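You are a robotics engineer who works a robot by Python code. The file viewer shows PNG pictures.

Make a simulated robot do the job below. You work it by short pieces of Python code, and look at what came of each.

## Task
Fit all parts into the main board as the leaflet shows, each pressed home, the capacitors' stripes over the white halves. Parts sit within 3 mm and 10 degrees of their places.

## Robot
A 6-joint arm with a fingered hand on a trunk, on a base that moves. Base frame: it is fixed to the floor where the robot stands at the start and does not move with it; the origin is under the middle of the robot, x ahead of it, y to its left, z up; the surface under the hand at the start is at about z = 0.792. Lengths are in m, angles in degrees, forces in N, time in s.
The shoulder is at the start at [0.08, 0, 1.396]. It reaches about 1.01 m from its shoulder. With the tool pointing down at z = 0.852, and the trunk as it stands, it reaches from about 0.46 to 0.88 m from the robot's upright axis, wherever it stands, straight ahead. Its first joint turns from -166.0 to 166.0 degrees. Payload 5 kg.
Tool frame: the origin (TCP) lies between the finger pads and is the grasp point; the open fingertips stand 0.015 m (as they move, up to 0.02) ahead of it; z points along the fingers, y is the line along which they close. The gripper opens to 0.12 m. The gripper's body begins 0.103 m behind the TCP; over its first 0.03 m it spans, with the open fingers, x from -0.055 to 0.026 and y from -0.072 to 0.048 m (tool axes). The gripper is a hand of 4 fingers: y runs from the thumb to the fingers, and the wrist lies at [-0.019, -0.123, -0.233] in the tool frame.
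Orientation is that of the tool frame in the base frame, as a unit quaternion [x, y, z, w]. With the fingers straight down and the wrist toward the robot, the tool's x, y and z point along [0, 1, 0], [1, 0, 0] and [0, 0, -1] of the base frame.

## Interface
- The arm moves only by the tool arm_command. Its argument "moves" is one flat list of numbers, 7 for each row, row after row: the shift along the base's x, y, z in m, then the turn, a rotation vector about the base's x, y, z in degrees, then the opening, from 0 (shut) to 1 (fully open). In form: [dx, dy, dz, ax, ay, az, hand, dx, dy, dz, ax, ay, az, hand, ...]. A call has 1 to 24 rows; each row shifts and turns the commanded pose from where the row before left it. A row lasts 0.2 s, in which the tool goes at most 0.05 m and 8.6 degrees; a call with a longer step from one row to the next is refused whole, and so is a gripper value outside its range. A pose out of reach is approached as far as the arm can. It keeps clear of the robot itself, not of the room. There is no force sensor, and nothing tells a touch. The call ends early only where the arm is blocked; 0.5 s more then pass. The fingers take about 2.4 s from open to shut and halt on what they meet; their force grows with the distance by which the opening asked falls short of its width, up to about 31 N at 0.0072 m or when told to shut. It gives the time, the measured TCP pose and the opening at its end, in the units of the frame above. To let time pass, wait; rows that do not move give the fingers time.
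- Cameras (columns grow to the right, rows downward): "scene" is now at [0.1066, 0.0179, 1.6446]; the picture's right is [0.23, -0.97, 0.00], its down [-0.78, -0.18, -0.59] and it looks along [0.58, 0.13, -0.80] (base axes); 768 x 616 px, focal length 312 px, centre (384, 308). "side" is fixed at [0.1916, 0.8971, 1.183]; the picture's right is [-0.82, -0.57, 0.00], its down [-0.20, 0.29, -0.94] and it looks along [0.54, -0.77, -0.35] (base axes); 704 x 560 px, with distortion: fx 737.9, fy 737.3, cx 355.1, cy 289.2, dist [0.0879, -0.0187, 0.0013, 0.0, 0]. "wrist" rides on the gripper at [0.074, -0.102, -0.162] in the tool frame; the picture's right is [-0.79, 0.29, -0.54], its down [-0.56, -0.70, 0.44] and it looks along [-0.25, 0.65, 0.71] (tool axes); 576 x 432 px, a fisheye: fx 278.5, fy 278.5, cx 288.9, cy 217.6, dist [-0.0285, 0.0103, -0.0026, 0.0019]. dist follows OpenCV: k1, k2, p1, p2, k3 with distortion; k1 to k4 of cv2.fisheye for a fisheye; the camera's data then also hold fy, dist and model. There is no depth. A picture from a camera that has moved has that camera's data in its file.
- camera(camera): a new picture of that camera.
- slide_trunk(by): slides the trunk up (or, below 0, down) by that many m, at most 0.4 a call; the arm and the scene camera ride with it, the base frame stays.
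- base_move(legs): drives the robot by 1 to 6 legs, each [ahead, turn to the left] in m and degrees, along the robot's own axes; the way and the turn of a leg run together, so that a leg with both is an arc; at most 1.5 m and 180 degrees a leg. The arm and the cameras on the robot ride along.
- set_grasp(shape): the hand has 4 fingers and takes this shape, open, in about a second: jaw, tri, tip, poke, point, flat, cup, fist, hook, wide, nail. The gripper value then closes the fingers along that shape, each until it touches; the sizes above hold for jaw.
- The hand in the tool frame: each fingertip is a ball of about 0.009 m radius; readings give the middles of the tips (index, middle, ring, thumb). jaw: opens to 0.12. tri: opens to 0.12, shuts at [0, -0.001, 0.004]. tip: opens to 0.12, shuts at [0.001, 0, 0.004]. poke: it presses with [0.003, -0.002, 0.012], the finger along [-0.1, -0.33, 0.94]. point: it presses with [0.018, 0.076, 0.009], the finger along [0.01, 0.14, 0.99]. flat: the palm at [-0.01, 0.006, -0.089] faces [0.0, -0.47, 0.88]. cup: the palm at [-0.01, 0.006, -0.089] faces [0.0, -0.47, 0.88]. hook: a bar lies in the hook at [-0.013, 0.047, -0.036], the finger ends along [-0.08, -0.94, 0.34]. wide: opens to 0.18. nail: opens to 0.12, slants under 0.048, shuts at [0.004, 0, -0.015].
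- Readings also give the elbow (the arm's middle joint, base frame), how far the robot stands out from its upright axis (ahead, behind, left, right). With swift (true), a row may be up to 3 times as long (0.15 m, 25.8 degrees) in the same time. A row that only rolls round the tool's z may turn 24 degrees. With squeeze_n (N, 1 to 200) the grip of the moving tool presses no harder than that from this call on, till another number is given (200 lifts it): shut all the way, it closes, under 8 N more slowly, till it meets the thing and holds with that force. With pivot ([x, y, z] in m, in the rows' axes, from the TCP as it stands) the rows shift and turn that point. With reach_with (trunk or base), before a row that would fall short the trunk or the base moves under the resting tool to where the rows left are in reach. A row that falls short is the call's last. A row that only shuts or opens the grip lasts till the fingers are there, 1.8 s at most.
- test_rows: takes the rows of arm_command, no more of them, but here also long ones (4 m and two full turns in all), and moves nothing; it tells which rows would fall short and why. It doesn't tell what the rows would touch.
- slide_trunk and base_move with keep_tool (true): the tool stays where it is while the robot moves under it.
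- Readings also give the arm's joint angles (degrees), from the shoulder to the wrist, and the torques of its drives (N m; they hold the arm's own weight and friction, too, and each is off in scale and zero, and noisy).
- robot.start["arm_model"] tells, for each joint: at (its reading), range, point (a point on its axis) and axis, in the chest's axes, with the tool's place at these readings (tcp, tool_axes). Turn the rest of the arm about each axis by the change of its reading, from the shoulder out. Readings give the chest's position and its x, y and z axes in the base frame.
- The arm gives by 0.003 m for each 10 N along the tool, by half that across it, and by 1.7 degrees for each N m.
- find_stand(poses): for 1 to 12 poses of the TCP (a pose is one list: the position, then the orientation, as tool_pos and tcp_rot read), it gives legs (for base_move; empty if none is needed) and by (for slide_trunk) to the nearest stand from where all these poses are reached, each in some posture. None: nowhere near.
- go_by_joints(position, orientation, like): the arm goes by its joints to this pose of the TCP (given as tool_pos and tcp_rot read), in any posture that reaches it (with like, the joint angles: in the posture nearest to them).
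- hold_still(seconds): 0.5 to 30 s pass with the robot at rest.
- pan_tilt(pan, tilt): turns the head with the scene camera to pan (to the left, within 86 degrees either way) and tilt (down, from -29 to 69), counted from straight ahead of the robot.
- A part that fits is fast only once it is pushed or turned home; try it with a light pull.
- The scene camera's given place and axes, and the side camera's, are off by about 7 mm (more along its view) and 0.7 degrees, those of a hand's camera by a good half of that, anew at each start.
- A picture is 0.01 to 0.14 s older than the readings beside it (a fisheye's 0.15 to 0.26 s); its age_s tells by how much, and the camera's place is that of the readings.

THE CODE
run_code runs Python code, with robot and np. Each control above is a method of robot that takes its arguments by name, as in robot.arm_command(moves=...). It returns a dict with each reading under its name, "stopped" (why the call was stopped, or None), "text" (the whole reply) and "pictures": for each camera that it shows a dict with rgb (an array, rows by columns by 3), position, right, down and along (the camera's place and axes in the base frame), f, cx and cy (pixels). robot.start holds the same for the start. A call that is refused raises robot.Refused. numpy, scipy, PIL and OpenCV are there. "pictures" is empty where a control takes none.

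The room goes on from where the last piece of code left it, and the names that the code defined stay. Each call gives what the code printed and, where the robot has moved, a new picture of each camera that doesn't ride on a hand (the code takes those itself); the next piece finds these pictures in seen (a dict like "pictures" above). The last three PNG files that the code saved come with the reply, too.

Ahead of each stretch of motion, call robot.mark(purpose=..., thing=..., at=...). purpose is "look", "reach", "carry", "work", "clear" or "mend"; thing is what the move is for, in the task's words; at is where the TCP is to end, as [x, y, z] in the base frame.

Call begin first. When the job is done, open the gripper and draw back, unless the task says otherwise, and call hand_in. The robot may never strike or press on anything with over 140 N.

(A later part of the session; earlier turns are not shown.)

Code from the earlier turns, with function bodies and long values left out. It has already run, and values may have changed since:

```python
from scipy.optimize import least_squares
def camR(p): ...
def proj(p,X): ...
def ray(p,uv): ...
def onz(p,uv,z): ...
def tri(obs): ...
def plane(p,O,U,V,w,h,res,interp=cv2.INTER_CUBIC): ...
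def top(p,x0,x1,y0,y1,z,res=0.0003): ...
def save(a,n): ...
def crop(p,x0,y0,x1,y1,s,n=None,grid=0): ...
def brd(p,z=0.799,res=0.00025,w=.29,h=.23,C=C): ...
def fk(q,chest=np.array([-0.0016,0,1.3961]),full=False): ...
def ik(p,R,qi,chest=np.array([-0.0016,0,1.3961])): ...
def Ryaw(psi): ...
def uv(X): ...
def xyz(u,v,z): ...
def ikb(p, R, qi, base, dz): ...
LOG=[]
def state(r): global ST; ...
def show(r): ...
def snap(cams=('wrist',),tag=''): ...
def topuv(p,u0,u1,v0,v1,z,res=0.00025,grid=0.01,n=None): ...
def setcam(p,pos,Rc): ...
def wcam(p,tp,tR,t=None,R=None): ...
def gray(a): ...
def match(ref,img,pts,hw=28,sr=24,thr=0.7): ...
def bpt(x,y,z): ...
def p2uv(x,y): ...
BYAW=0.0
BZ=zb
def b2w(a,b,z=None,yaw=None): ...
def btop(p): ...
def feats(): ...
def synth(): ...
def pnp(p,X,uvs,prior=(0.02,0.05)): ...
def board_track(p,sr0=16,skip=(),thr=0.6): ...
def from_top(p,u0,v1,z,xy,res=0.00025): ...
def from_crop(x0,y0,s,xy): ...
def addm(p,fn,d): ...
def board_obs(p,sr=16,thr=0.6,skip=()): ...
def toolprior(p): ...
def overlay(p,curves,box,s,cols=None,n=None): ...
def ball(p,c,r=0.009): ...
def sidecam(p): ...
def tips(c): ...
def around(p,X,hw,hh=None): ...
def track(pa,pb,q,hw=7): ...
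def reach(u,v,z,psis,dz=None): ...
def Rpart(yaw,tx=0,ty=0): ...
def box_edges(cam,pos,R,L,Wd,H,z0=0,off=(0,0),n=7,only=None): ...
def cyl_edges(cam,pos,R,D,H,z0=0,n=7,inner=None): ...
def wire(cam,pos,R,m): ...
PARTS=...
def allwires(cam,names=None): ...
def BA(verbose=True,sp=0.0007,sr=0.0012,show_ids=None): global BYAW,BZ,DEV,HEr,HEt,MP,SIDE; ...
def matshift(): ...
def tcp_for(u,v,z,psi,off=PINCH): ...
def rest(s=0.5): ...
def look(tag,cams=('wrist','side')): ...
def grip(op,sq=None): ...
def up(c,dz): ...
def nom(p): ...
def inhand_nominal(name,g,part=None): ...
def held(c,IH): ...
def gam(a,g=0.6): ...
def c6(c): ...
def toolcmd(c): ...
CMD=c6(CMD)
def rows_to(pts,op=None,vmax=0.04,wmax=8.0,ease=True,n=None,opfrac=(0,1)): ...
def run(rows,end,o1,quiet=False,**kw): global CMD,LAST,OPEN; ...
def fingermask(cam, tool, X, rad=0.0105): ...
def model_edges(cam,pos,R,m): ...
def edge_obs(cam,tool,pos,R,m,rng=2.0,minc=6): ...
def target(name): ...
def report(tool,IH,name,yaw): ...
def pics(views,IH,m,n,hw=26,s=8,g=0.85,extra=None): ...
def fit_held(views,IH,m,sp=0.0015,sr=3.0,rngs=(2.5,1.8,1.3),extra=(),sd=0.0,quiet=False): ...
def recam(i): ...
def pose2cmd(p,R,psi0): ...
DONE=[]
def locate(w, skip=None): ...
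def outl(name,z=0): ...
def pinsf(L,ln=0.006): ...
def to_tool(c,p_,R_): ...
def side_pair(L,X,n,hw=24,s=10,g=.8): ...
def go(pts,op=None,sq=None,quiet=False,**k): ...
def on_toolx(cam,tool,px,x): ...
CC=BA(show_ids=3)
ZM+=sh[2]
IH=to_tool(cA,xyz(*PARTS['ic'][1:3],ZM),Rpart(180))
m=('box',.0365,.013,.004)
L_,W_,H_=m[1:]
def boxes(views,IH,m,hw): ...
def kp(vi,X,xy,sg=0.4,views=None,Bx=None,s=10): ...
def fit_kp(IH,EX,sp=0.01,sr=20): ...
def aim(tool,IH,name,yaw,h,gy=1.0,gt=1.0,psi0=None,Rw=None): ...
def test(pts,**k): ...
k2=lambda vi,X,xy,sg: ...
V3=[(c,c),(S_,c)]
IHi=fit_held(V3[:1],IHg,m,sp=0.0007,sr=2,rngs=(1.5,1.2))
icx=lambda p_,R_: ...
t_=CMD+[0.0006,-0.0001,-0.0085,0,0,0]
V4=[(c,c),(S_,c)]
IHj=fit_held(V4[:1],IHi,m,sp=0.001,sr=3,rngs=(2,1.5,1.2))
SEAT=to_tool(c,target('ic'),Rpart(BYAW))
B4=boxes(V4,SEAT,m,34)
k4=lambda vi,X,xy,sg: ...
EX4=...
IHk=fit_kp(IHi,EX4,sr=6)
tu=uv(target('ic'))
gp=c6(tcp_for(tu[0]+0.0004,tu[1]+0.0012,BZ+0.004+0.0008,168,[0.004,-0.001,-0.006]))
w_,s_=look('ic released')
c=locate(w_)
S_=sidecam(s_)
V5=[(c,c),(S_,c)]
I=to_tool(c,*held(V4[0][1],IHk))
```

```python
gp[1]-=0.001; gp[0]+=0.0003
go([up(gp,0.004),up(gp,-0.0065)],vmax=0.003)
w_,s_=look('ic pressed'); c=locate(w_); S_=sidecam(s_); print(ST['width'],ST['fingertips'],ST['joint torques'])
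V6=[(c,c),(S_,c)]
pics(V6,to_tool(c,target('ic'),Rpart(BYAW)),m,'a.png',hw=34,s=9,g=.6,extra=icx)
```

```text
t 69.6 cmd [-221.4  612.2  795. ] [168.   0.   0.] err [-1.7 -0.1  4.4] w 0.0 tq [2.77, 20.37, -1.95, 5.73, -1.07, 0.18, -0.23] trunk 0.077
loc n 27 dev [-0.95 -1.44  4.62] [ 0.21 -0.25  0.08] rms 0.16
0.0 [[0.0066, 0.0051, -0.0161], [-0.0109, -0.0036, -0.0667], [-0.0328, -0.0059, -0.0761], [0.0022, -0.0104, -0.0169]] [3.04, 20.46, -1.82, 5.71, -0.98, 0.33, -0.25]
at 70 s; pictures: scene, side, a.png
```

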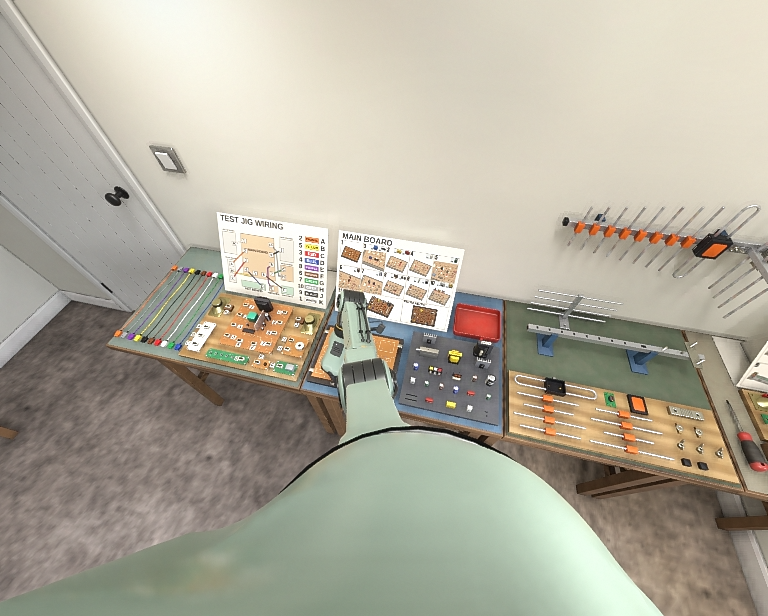

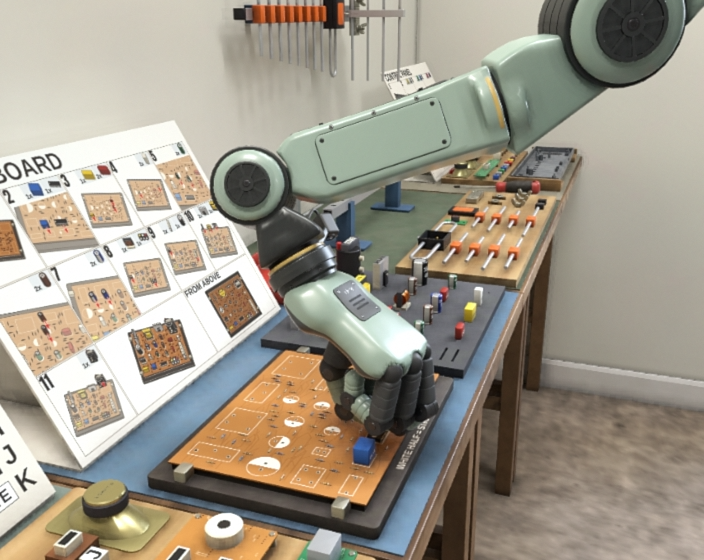

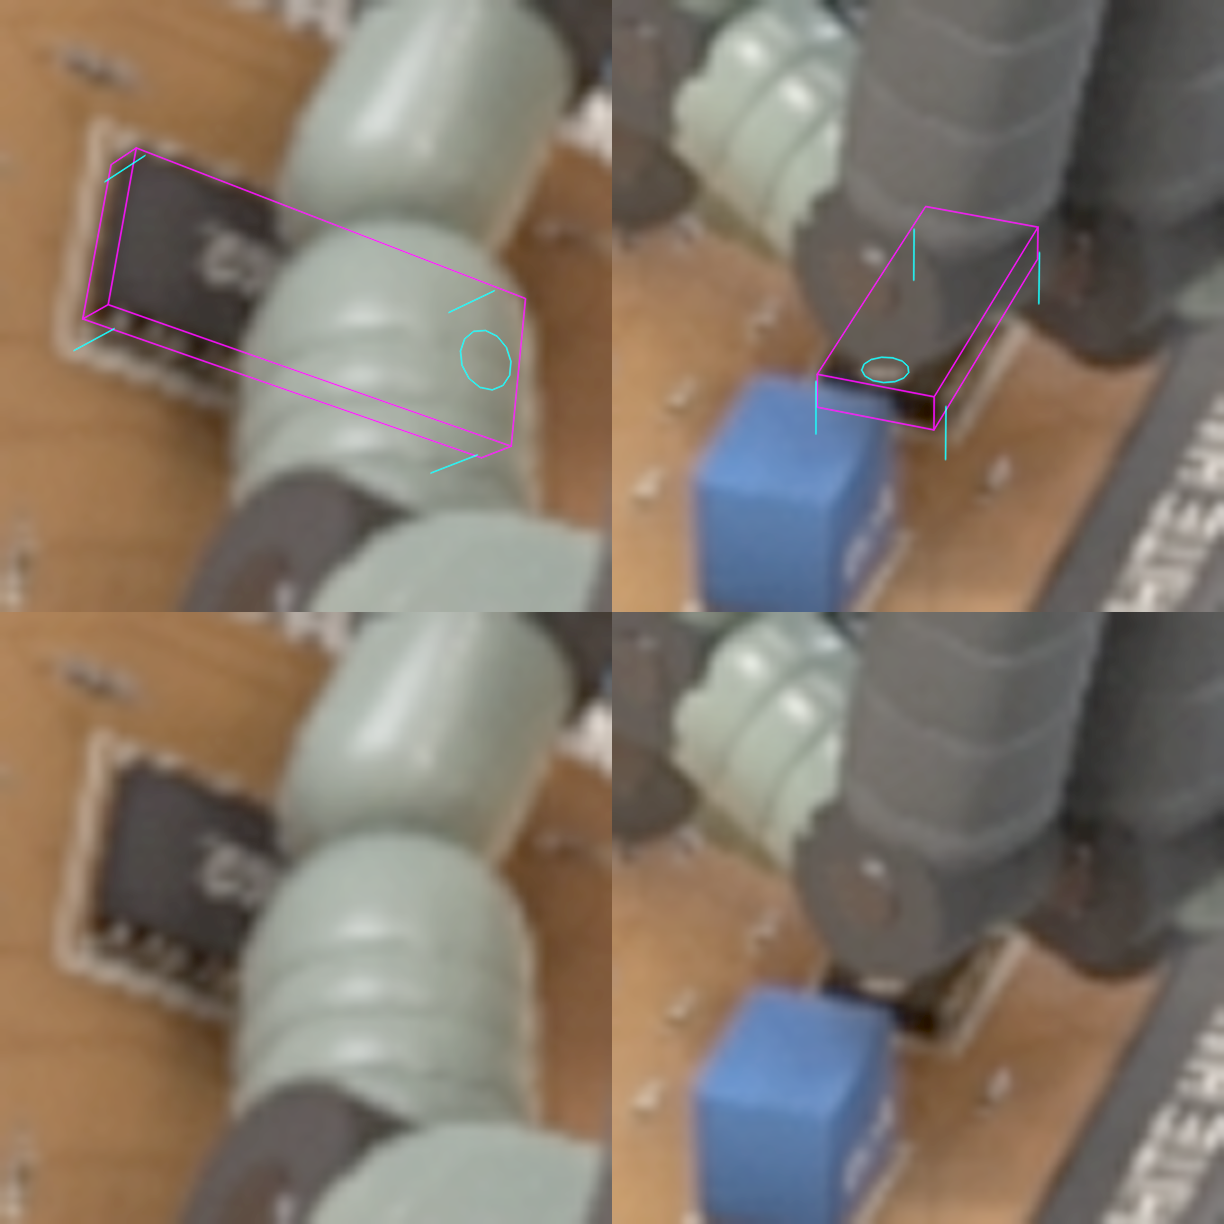

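```python
go([up(gp,-0.0085)],vmax=0.002)
gq=c6(tcp_for(tu[0]+0.0007,tu[1]+0.0014,BZ+0.0008,176,[0.004,-0.001,-0.006])); print(test([up(gq,0.008),gq]))
go([up(gp,0.002),up(gq,0.008)],vmax=0.005)
grip(0.2,4)
go([gq],vmax=0.004)
grip(0,4)
wA,sA=look('ic regrip'); cA=locate(wA); print(ST['width'],ST['fingertips'])
go([up(gq,0.002)],vmax=0.002)
w_,s_=look('ic pulled'); c=locate(w_); S_=sidecam(s_); print(ST['width'],ST['fingertips'],ST['joint torques'])
pics([(c,c),(S_,c)],to_tool(c,target('ic'),Rpart(BYAW)),m,'a.png',hw=34,s=9,g=.6,extra=icx)
```

```text
t 70.7 cmd [-221.4  612.2  793. ] [168.   0.   0.] err [-1.7  0.1  6. ] w 0.0 tq [3.25, 18.78, -2.03, 5.93, -1.19, 0.97, -0.34] trunk 0.077
every row is in reach
t 72.2 cmd [-221.4  612.9  805.5] [176.   0.   0.] err [-0.8 -1.5 -1.3] w 0.0 tq [1.88, 26.37, -1.88, 7.78, 0.06, -1.59, 0.09] trunk 0.077
t 73.1 cmd [-221.4  612.9  805.5] [176.   0.   0.] err [-0.8 -2.  -1.3] w 0.0243 tq [2.37, 25.35, -1.92, 7.96, 0.02, -1.56, 0.03] trunk 0.077
t 74.3 cmd [-221.4  612.9  797.5] [176.   0.   0.] err [-1.3 -2.6 -1. ] w 0.0244 tq [2.13, 25.95, -1.97, 7.52, -0.05, -1.49, 0.01] trunk 0.077
t 76.0 cmd [-221.4  612.9  797.5] [176.   0.   0.] err [-1.3 -2.2 -1.1] w 0.0076 tq [3.09, 26.51, -1.81, 8.68, -0.4, -0.97, 0.04] trunk 0.077
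loc n 30 dev [-0.69 -2.75 -0.3 ] [ 0.02 -0.17  0.06] rms 0.18
0.0076 [[0.0048, 0.012, -0.0144], [-0.0109, -0.0045, -0.0651], [-0.033, -0.0072, -0.0736], [0.003, -0.0157, -0.017]]
t 77.2 cmd [-221.4  612.9  799.5] [176.   0.   0.] err [-0.7 -2.7 -1.8] w 0.0068 tq [3.45, 27.63, -1.86, 8.34, -0.66, -1.24, 0.07] trunk 0.077
loc n 31 dev [-0.43 -2.12 -1.36] [ 0.06 -0.16  0.03] rms 0.2
0.0064 [[0.0048, 0.012, -0.0144], [-0.0109, -0.0045, -0.0651], [-0.033, -0.0072, -0.0736], [0.0037, -0.0155, -0.0173]] [3.23, 26.55, -1.87, 8.69, -0.54, -1.1, 0.03]
at 78 s; pictures: scene, side, a.png
```

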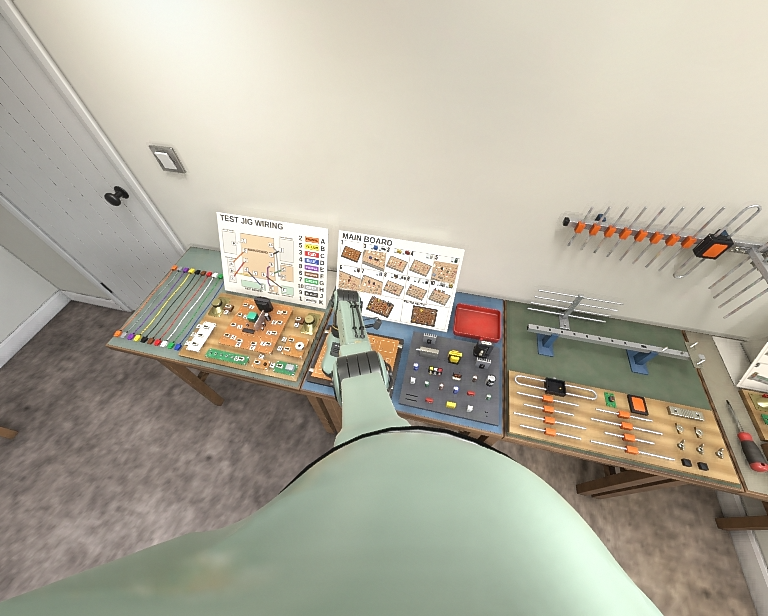

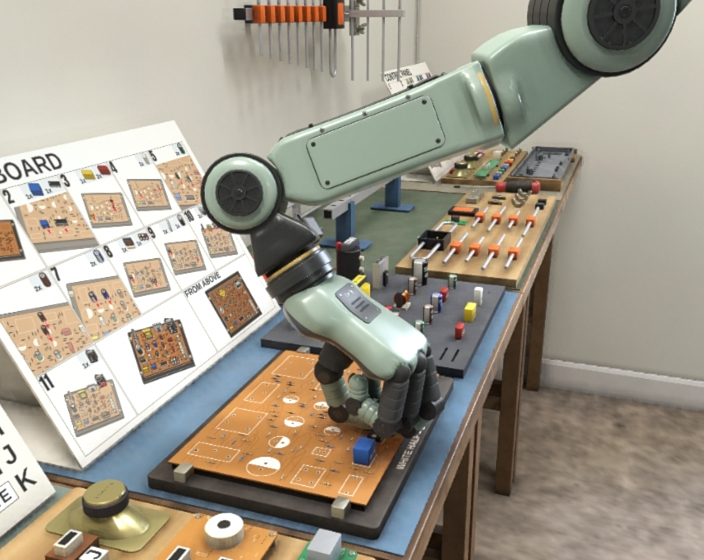

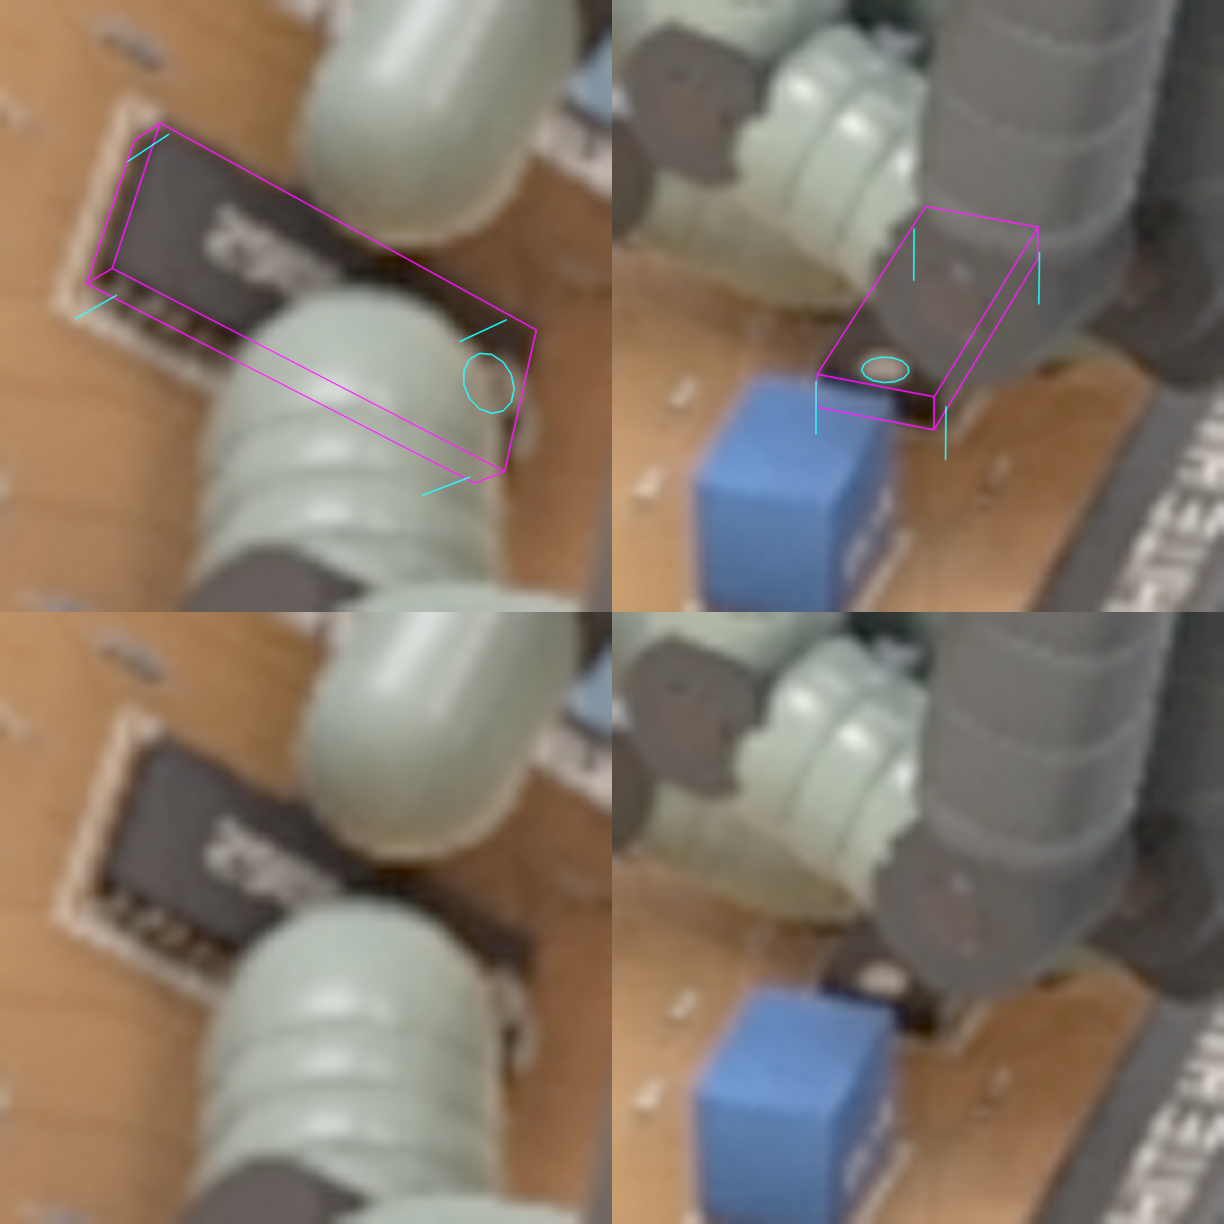

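```python
DONE.append('ic')
cT=CC[17]; sT=sidecam(LOG[18])
robot.mark(purpose='clear',thing='chip',at=xyz(-.19,.607,.855).tolist())
grip(0.2,10)
go([up(CMD,0.025),[-0.19,0.607,0.855,135]],vmax=0.02)
PINCH=np.array([0.0012,-0.0013,0.0035]); DEVEST=np.array([-0.0007,-0.0012,-0.0006])
def grasp_cmd(name,h,psi,off=(0,0)):
    g=c6(tcp_for(PARTS[name][1]+off[0],PARTS[name][2]+off[1],ZM+h,psi,PINCH)); g[:3]-=DEVEST; return g
g=grasp_cmd('yellow',0.0145,0)
robot.mark(purpose='reach',thing='yellow capacitor',at=xyz(*g[:3]).tolist())
r=robot.set_grasp(shape='tip'); OPEN=1.0
go([up(g,0.05)+[-0.03,0,0,10,0,0],up(g,0.028)],op=0.2,opfrac=(0,0.7))
w_,s_=look('yellow hover'); c=locate(w_); print(ST['width'],ST['fingertips'])
def fit_standing(c,name,yaw=False,rngs=(3,2,1.3),tool=True):
    m,u,v,y=PARTS[name]; x=np.zeros(3)
    pose=lambda x:(xyz(u+x[0],v+x[1],ZM),Rpart(y+x[2]))
    for rng in rngs:
        o=edge_obs(c,c if tool else None,*pose(x),m,rng)
        def f(x):
            p_,R_=pose(x); return np.r_[((proj(c,p_+o[:,:3]@R_.T)-o[:,3:5])*o[:,5:7]).sum(1)*o[:,7]/0.4,x[:2]/0.003,x[2]/(3 if yaw else .01)]
        x=least_squares(f,x,loss='cauchy',f_scale=1.5,x_scale=[.001,.001,1]).x
    print(name,'stands off by mm',(x[:2]*1e3).round(2),'n',len(o)); return x,pose(x)
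x,ps=fit_standing(c,'yellow')
pics([(c,c),(sidecam(s_),c)],to_tool(c,*ps),PARTS['yellow'][0],'a.png',hw=30,s=8,g=.7)
# finger outline in the pinch shape, from the earlier side picture
bx=around(sT,cT['tp']+[0,0,.025],50); crop(sT,*bx,10,'b.png'); print(bx)
```

```text
t 79.2 cmd [-221.4  612.9  799.5] [176.   0.   0.] err [-0.4 -1.3 -1.7] w 0.0244 tq [2.29, 25.63, -1.95, 7.65, -0.02, -1.63, 0.03] trunk 0.077
t 81.3 cmd [-190.  607.  855.] [135.   0.   0.] err [-1.4 -2.8 -1.3] w 0.0245 tq [2.47, 21.39, -1.77, 8.85, 0.63, -0.96, -0.02] trunk 0.077
t 86.3 cmd [117.8 595.4 838.5] [0. 0. 0.] err [-0.7 -1.9 -1.7] w 0.0215 tq [1.91, 9.11, -1.9, 10.85, 0.05, 0.78, -0.01] trunk 0.077
loc n 39 dev [-1.62 -0.24 -1.26] [-0.16 -0.02  0.27] rms 0.08
0.0215 [[0.0013, 0.0208, 0.0054], [-0.0113, -0.004, -0.056], [-0.0329, -0.009, -0.0654], [-0.0001, -0.0219, 0.0046]]
yellow stands off by mm [-0.72 -0.09] n 41
(348, 281, 448, 381)
at 87 s; pictures: scene, side, a.png, b.png
```

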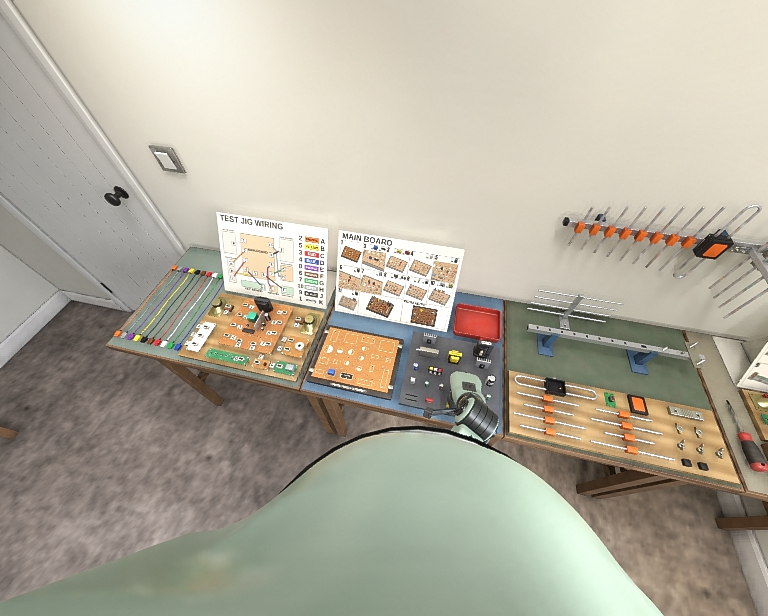

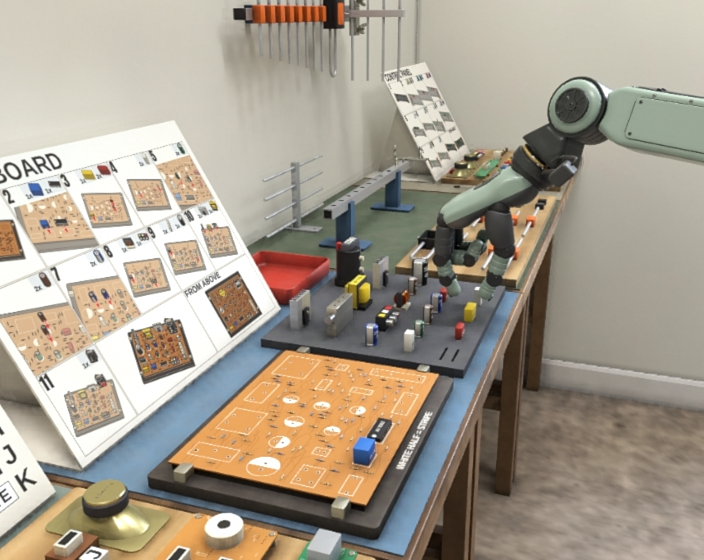

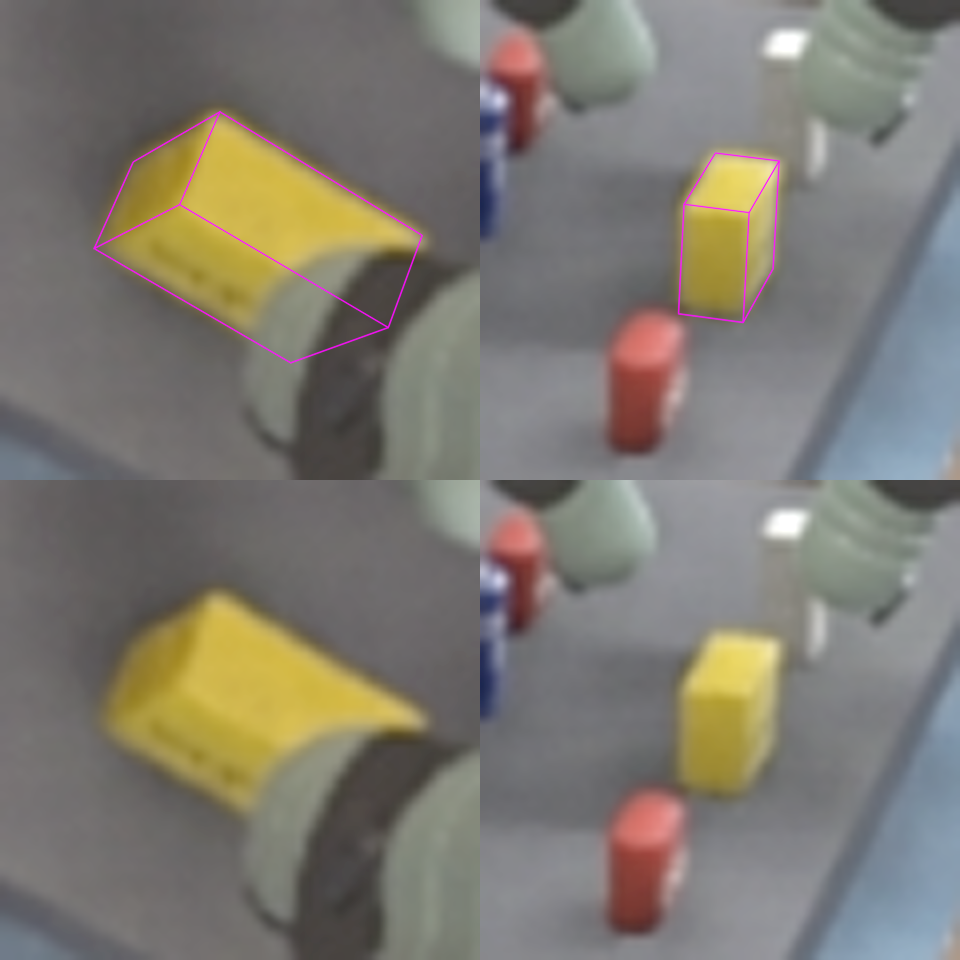

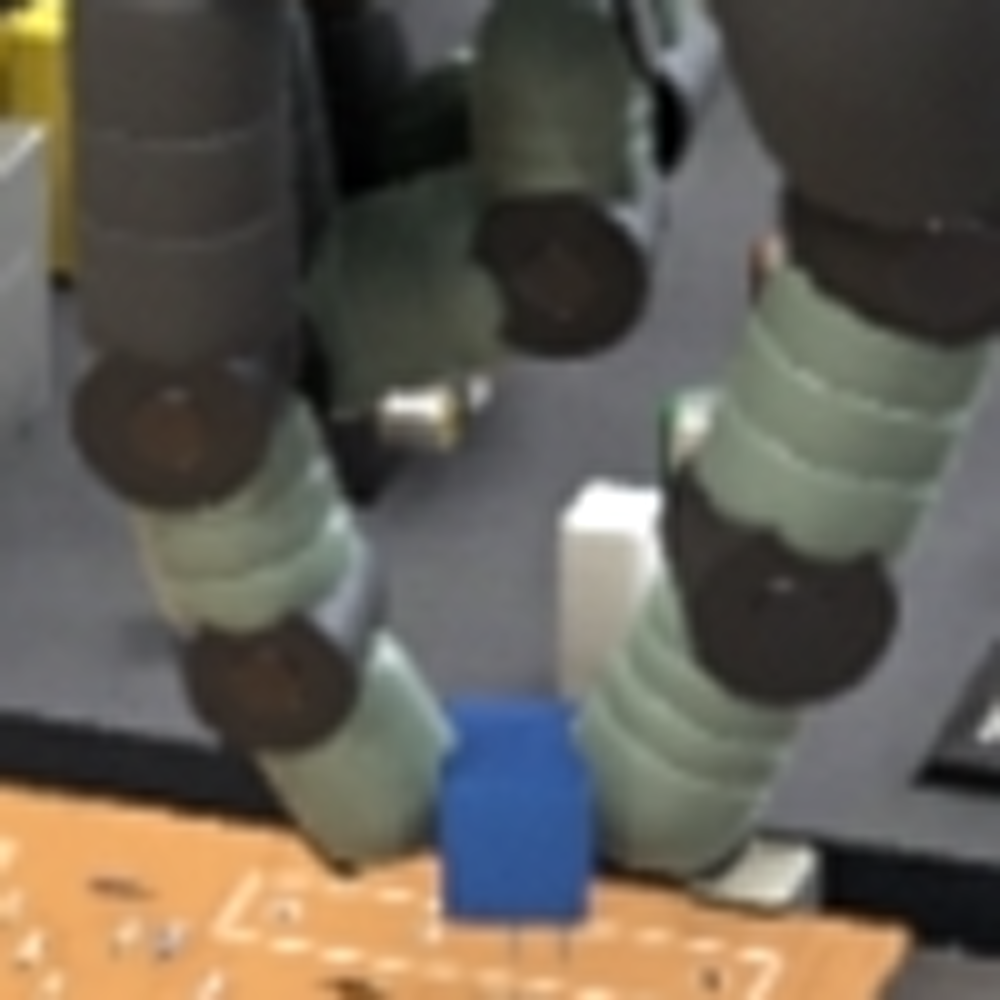

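```python
def pick(name,c,x,h,sq=12,off=(0,0),dpsi=0):
    global G,IH,M,CUR
    M,u,v,y=PARTS[name]; CUR=name; u+=x[0]; v+=x[1]
    dev=uv(c['tp'])-CMD[:3]
    G=c6(tcp_for(u+off[0],v+off[1],ZM+h,CMD[3]+dpsi,PINCH)); tp,tR=toolcmd(G); IH=(tR.T@(xyz(u,v,ZM)-tp),tR.T@Rpart(y+x[2])); G[:3]-=dev
    dz=CMD[2]-G[2]
    go([up(G,dz*0.55),G],vmax=0.012,quiet=True); r=grip(0,sq)
    if ST['width']<0.002: raise RuntimeError('empty')
def place_cmd(site,yaw,h,psi0):
    Rd=Rpart(yaw+BYAW)@IH[1].T; t=pose2cmd(np.zeros(3),Rd,psi0); t[:3]=uv(target(site)+[0,0,h]-Rd@IH[0])-DEVEST; return t
def carry(label,site,yaw,psi0,zt,h=0.012,via=(),lift=0.012,vmax=0.04):
    global SITE,YAW
    SITE,YAW=site,yaw; t=place_cmd(site,yaw,h,psi0)
    robot.mark(purpose='carry',thing=label,at=xyz(*up(t,-h)[:3]).tolist())
    a=CMD.copy(); d=t-a; Lh=np.linalg.norm(d[:2]); f=min(0.2,0.02/Lh)
    p1=a+d*f*0.5; p1[2]=zt; p2=t-d*f; p2[2]=max(zt,t[2]); p3=up(t,max(0.004,(zt-t[2])*0.55))
    r1,e1,_=rows_to([up(a,lift)],vmax=0.006,ease=False)
    p0=up(a,max(lift,(zt-a[2])*0.75))
    c0=CMD.copy(); globals()['CMD']=e1; r2,e2,o=rows_to([p0,p1,*via,p2,p3],vmax=vmax); globals()['CMD']=e2; r3,e3,o=rows_to([t],vmax=0.01,ease=False); globals()['CMD']=c0
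    run(r1+r2+r3,e3,o)
def measure(tag,sp=0.0015,sr=3,side=True,n='a.png',hw=26,s=9,pins=None,g=.75):
    global IH,VW,c,w_,s_
    w_,s_=look(tag); c=locate(w_); VW=[(c,c),(sidecam(s_),c)]; print('w',ST['width'],[ST['fingertips'][i] for i in(0,3)])
    IH=fit_held(VW if side else VW[:1],IH,M,sp,sr); out=report(c,IH,SITE,YAW)
    if n: pics(VW,IH,M,n,hw=hw,s=s,g=g,extra=pinsf(pins) if pins else None)
    return out
PARTS['yellow'][0]=('box',.0245,.0105,.020)
pick('yellow',c,x,0.0145)
carry('yellow capacitor','yellow',0,0,0.855)
measure('yellow above',pins=[(-.01125,0),(.01125,0)])
```

```text
t 88.9 cmd [118.  594.3 811.1] [0. 0. 0.] err [ 0.1 -1.7 -2.1] w 0.0069 tq [2.19, 8.63, -2.07, 10.68, 0.08, 0.67, 0.0] trunk 0.077
t 92.8 cmd [-305.8  610.5  833.3] [0.1 0.  0. ] err [-1.3 -1.2 -3. ] w 0.005 tq [2.75, 15.67, -1.91, 10.9, -1.38, 0.53, 0.03] trunk 0.077
loc n 19 dev [-0.47 -0.77 -2.32] [-0.15  0.03  0.24] rms 0.15
w 0.0057 [[0.003, 0.0106, 0.0051], [0.0004, -0.0142, 0.0033]]
fit: shift mm(tool) [-0.01  0.76 -0.2 ] rot deg(tool) [ 0.5 -0.3 -4.5] dims  n/med [(34, 0.17), (39, 0.19)]
yellow foot off mm (u,v,z) [ 0.31  1.   10.48] yaw off 4.7 lean of axis to u,v deg [-0.3  0.7]
at 93 s; pictures: scene, side, a.png
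```

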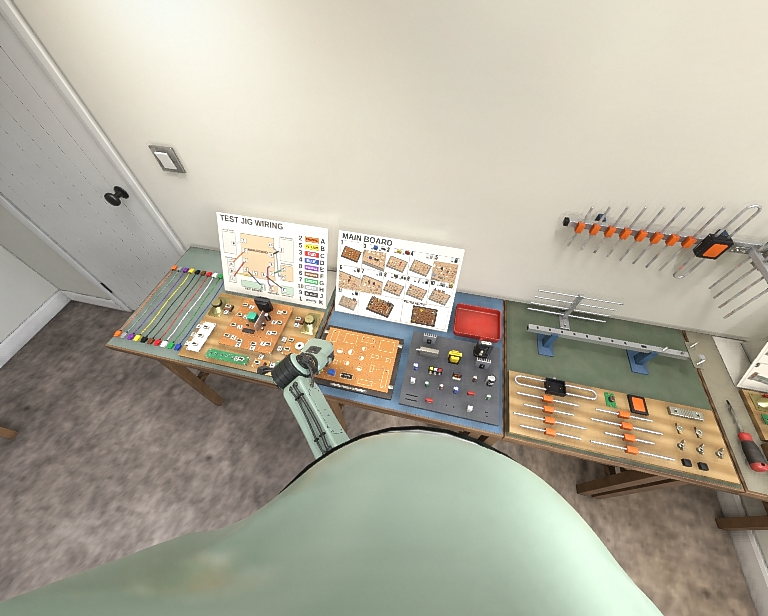

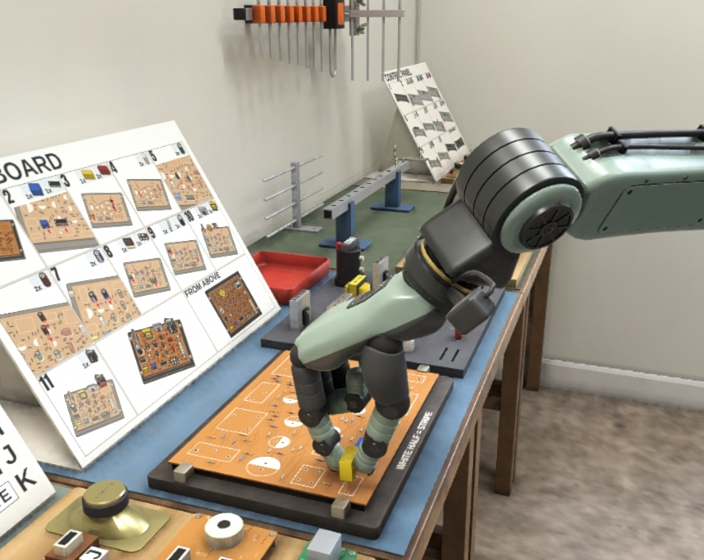

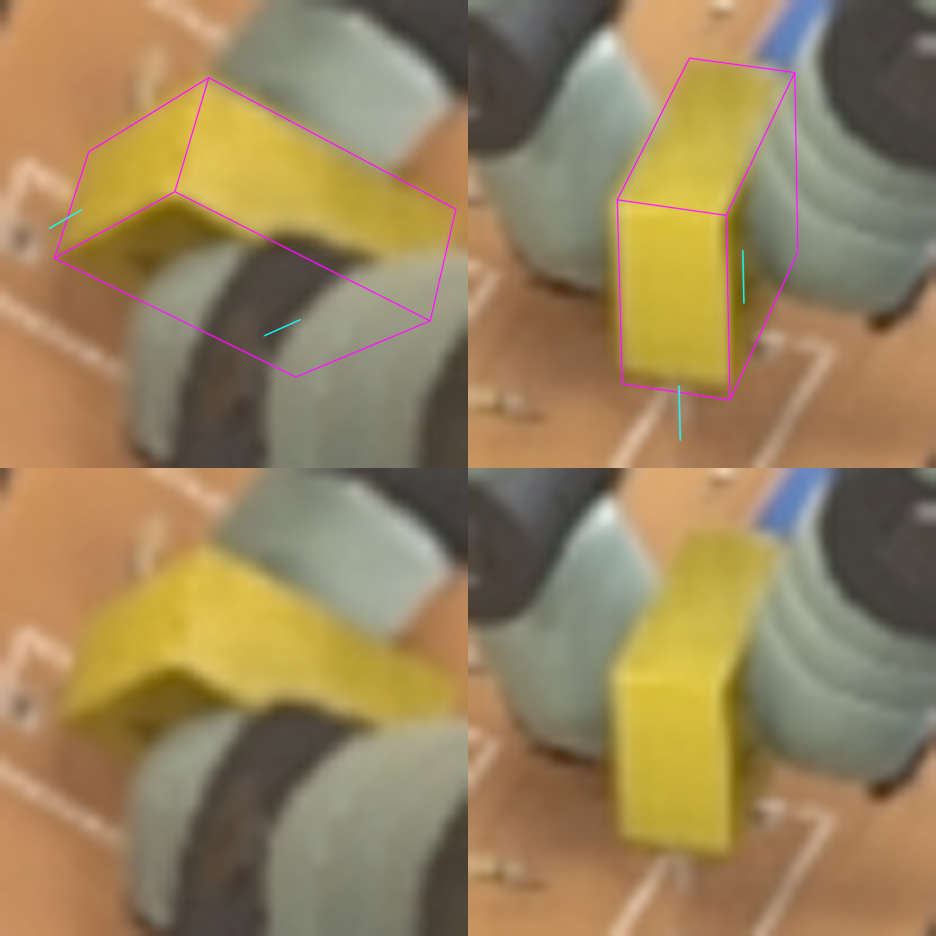

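```python
def correct(h,gy=1,gt=1,**k):
    t=aim(c,IH,SITE,YAW,h,gy,gt); go([t],vmax=0.005,wmax=4,**k)
correct(0.0075)
measure('yellow low',sp=0.0007,sr=1.5,pins=[(-.01125,0),(.01125,0)])
```

```text
t 94.2 cmd [-306.   609.1  830.3] [-4.6  0.7  0.2] err [-0.8 -0.8 -1.4] w 0.006 tq [2.18, 16.64, -2.03, 10.46, -1.71, 0.36, 0.07] trunk 0.077
loc n 19 dev [-0.54 -0.41 -1.54] [-0.11  0.02  0.06] rms 0.17
w 0.006 [[0.003, 0.0106, 0.0051], [0.0004, -0.0142, 0.0033]]
fit: shift mm(tool) [ 0.69 -0.11 -0.64] rot deg(tool) [0.2 0.  1.3] dims  n/med [(35, 0.16), (39, 0.21)]
yellow foot off mm (u,v,z) [-0.77  0.27  8.92] yaw off -1.5 lean of axis to u,v deg [0.  0.2]
at 95 s; pictures: scene, side, a.png
```

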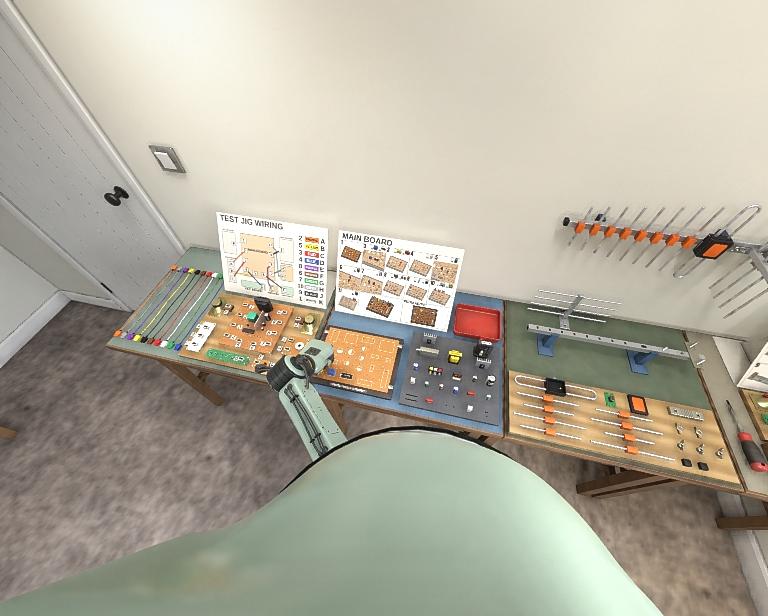

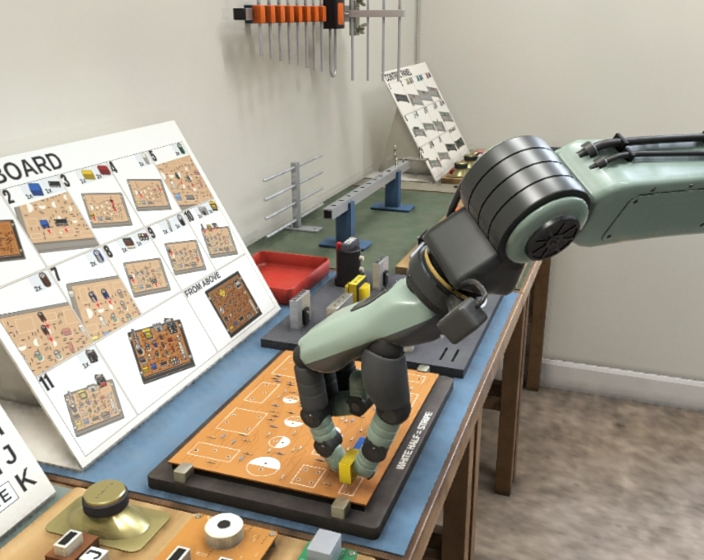

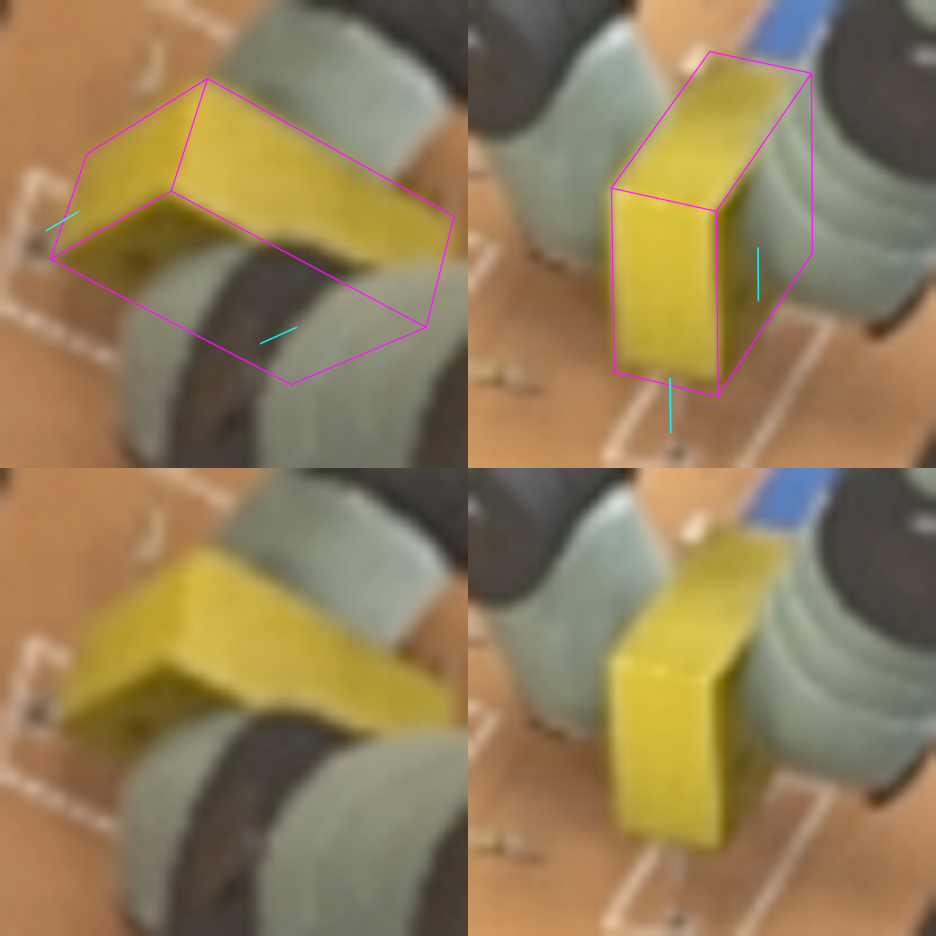

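```python
def press(label,extra=0.005,duv=None,k=1.0,sq=None):
    global DEVF
    d=uv(held(c,IH)[0]-target(SITE)); DEVF=uv(c['tp'])-CMD[:3]
    duv=-k*d[:2] if duv is None else np.array(duv)
    a=CMD+[duv[0],duv[1],-max(0,d[2]-0.007),0,0,0]; b=a.copy(); b[2]=CMD[2]-d[2]-extra
    robot.mark(purpose='work',thing=label,at=xyz(*b[:3]).tolist())
    go([a,b],vmax=0.003,sq=sq)
def check(tag,n='a.png',hw=26,s=9,g=.75,fit=True,side=True):
    global c,w_,s_,VW
    w_,s_=look(tag); c=locate(w_); VW=[(c,c),(sidecam(s_),c)]; print('w',ST['width'],[ST['fingertips'][i] for i in(0,3)],'load N ~',round((uv(c['tp'])[2]-CMD[2]-DEVF[2])/0.0003,1))
    print('if unmoved in hand:',end=' '); report(c,IH,SITE,YAW)
    S0=to_tool(c,target(SITE),Rpart(YAW+BYAW))
    if fit: report(c,fit_held(VW if side else VW[:1],S0,M,0.0015,1.0,quiet=True),SITE,YAW)
    if n: pics(VW,S0,M,n,hw=hw,s=s,g=g)
def pull(sq=5,dz=0.0028):
    load=uv(c['tp'])[2]-CMD[2]-DEVF[2]
    go([up(CMD,load+0.0006)],vmax=0.004,ease=False,quiet=True); go([up(CMD,dz)],vmax=0.002,sq=sq,ease=False)
press('yellow capacitor',duv=(0.0003,0))
check('yellow pressed')
```

```text
t 96.3 cmd [-305.7  609.1  816.4] [-4.6  0.7  0.2] err [-0.8 -0.1  0.7] w 0.0069 tq [1.64, 12.45, -1.89, 8.07, -0.6, 0.09, 0.02] trunk 0.077
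loc n 17 dev [-0.46  0.46  1.71] [0.13 0.13 0.06] rms 0.18
w 0.0069 [[0.0036, 0.0103, 0.0046], [0.0004, -0.0142, 0.0033]] load N ~ 10.8
if unmoved in hand: yellow foot off mm (u,v,z) [-0.43  1.21 -1.75] yaw off -1.5 lean of axis to u,v deg [ 0.1 -0.1]
yellow foot off mm (u,v,z) [-0.3   0.2   0.08] yaw off -0.4 lean of axis to u,v deg [-2.6  0.9]
at 97 s; pictures: scene, side, a.png
```

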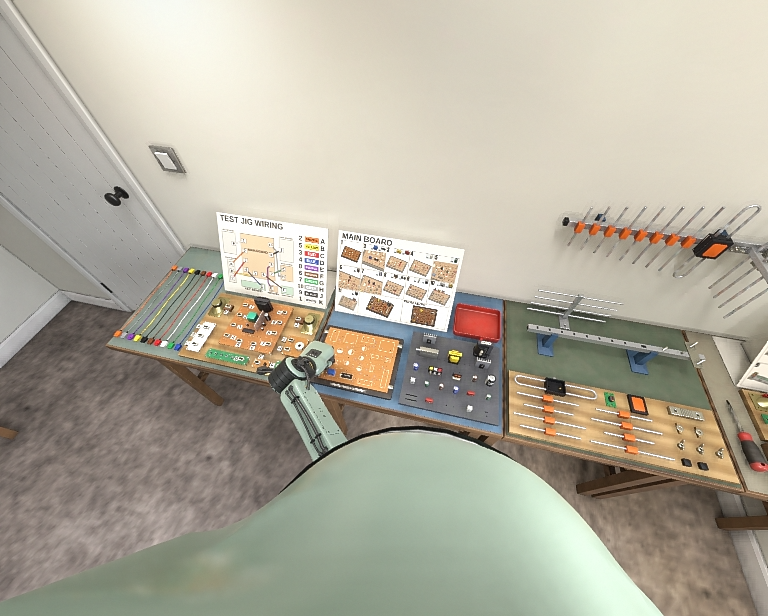

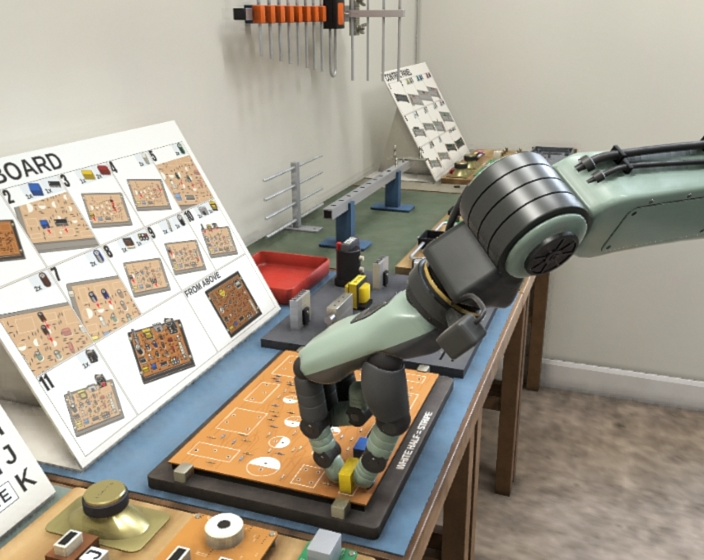

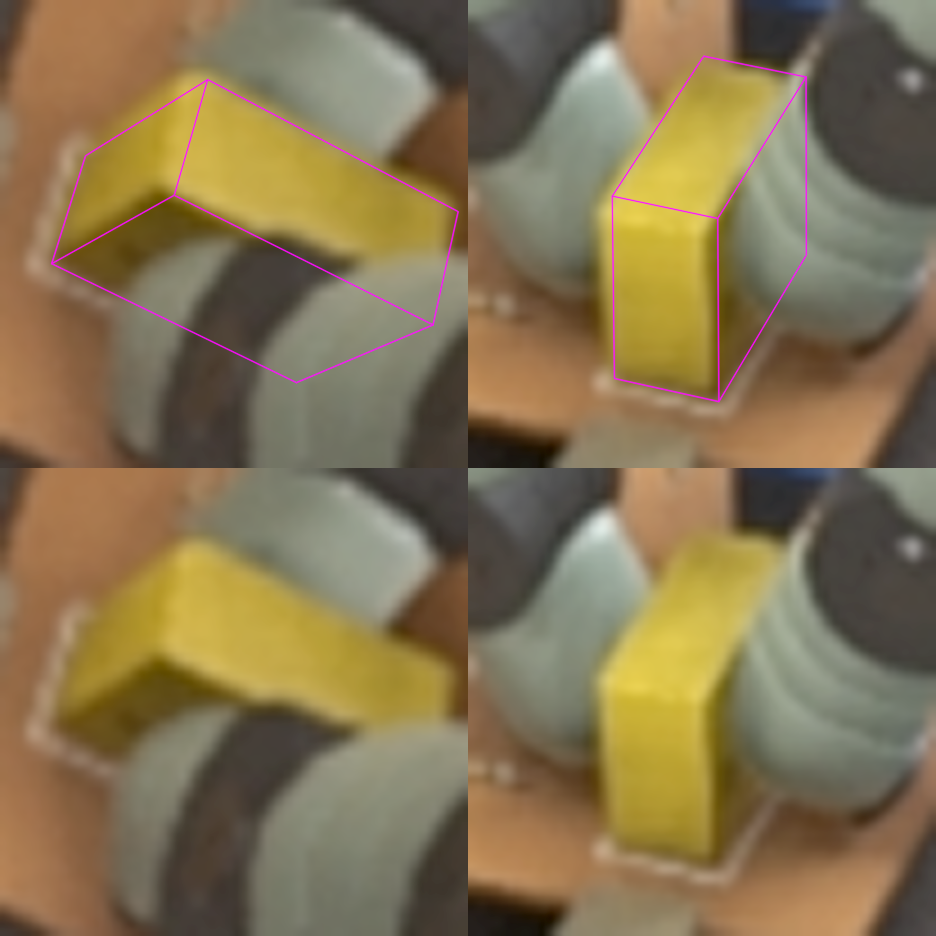

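```python
sA=s_
go([up(CMD,-0.002)],vmax=0.002); check('yellow pressed2',n=None); sB=s_
pull(); check('yellow pulled')
side_pair([sA,sB,s_],target('yellow')+[0,0,.008],'b.png',22,10)
```

```text
t 97.5 cmd [-305.7  609.1  814.4] [-4.6  0.7  0.2] err [-0.6 -0.   2.4] w 0.007 tq [1.53, 11.55, -1.72, 5.81, -0.11, -0.02, 0.0] trunk 0.077
no board
w 0.007 [[0.0036, 0.0103, 0.0046], [0.0004, -0.0142, 0.0033]] load N ~ 5.1
if unmoved in hand: yellow foot off mm (u,v,z) [ 0.07  0.71 -5.46] yaw off -1.5 lean of axis to u,v deg [0.  0.1]
yellow foot off mm (u,v,z) [ 0.71  0.81 -0.8 ] yaw off 0.0 lean of axis to u,v deg [-0.6  0.7]
t 99.4 cmd [-305.7  609.1  819.3] [-4.6  0.7  0.2] err [-1.1 -1.1 -1.3] w 0.0056 tq [1.25, 14.42, -1.86, 9.58, -1.09, -0.07, 0.07] trunk 0.077
loc n 16 dev [-0.9  -0.25 -0.84] [-0.07 -0.01  0.06] rms 0.15
w 0.0052 [[0.0017, 0.011, 0.0057], [0.0004, -0.0142, 0.0033]] load N ~ 2.4
if unmoved in hand: yellow foot off mm (u,v,z) [-0.83  0.44 -1.35] yaw off -1.5 lean of axis to u,v deg [0.  0.1]
yellow foot off mm (u,v,z) [-0.54 -0.17  0.2 ] yaw off -0.6 lean of axis to u,v deg [-1.9 -1.7]
at 100 s; pictures: scene, side, a.png, b.png
```

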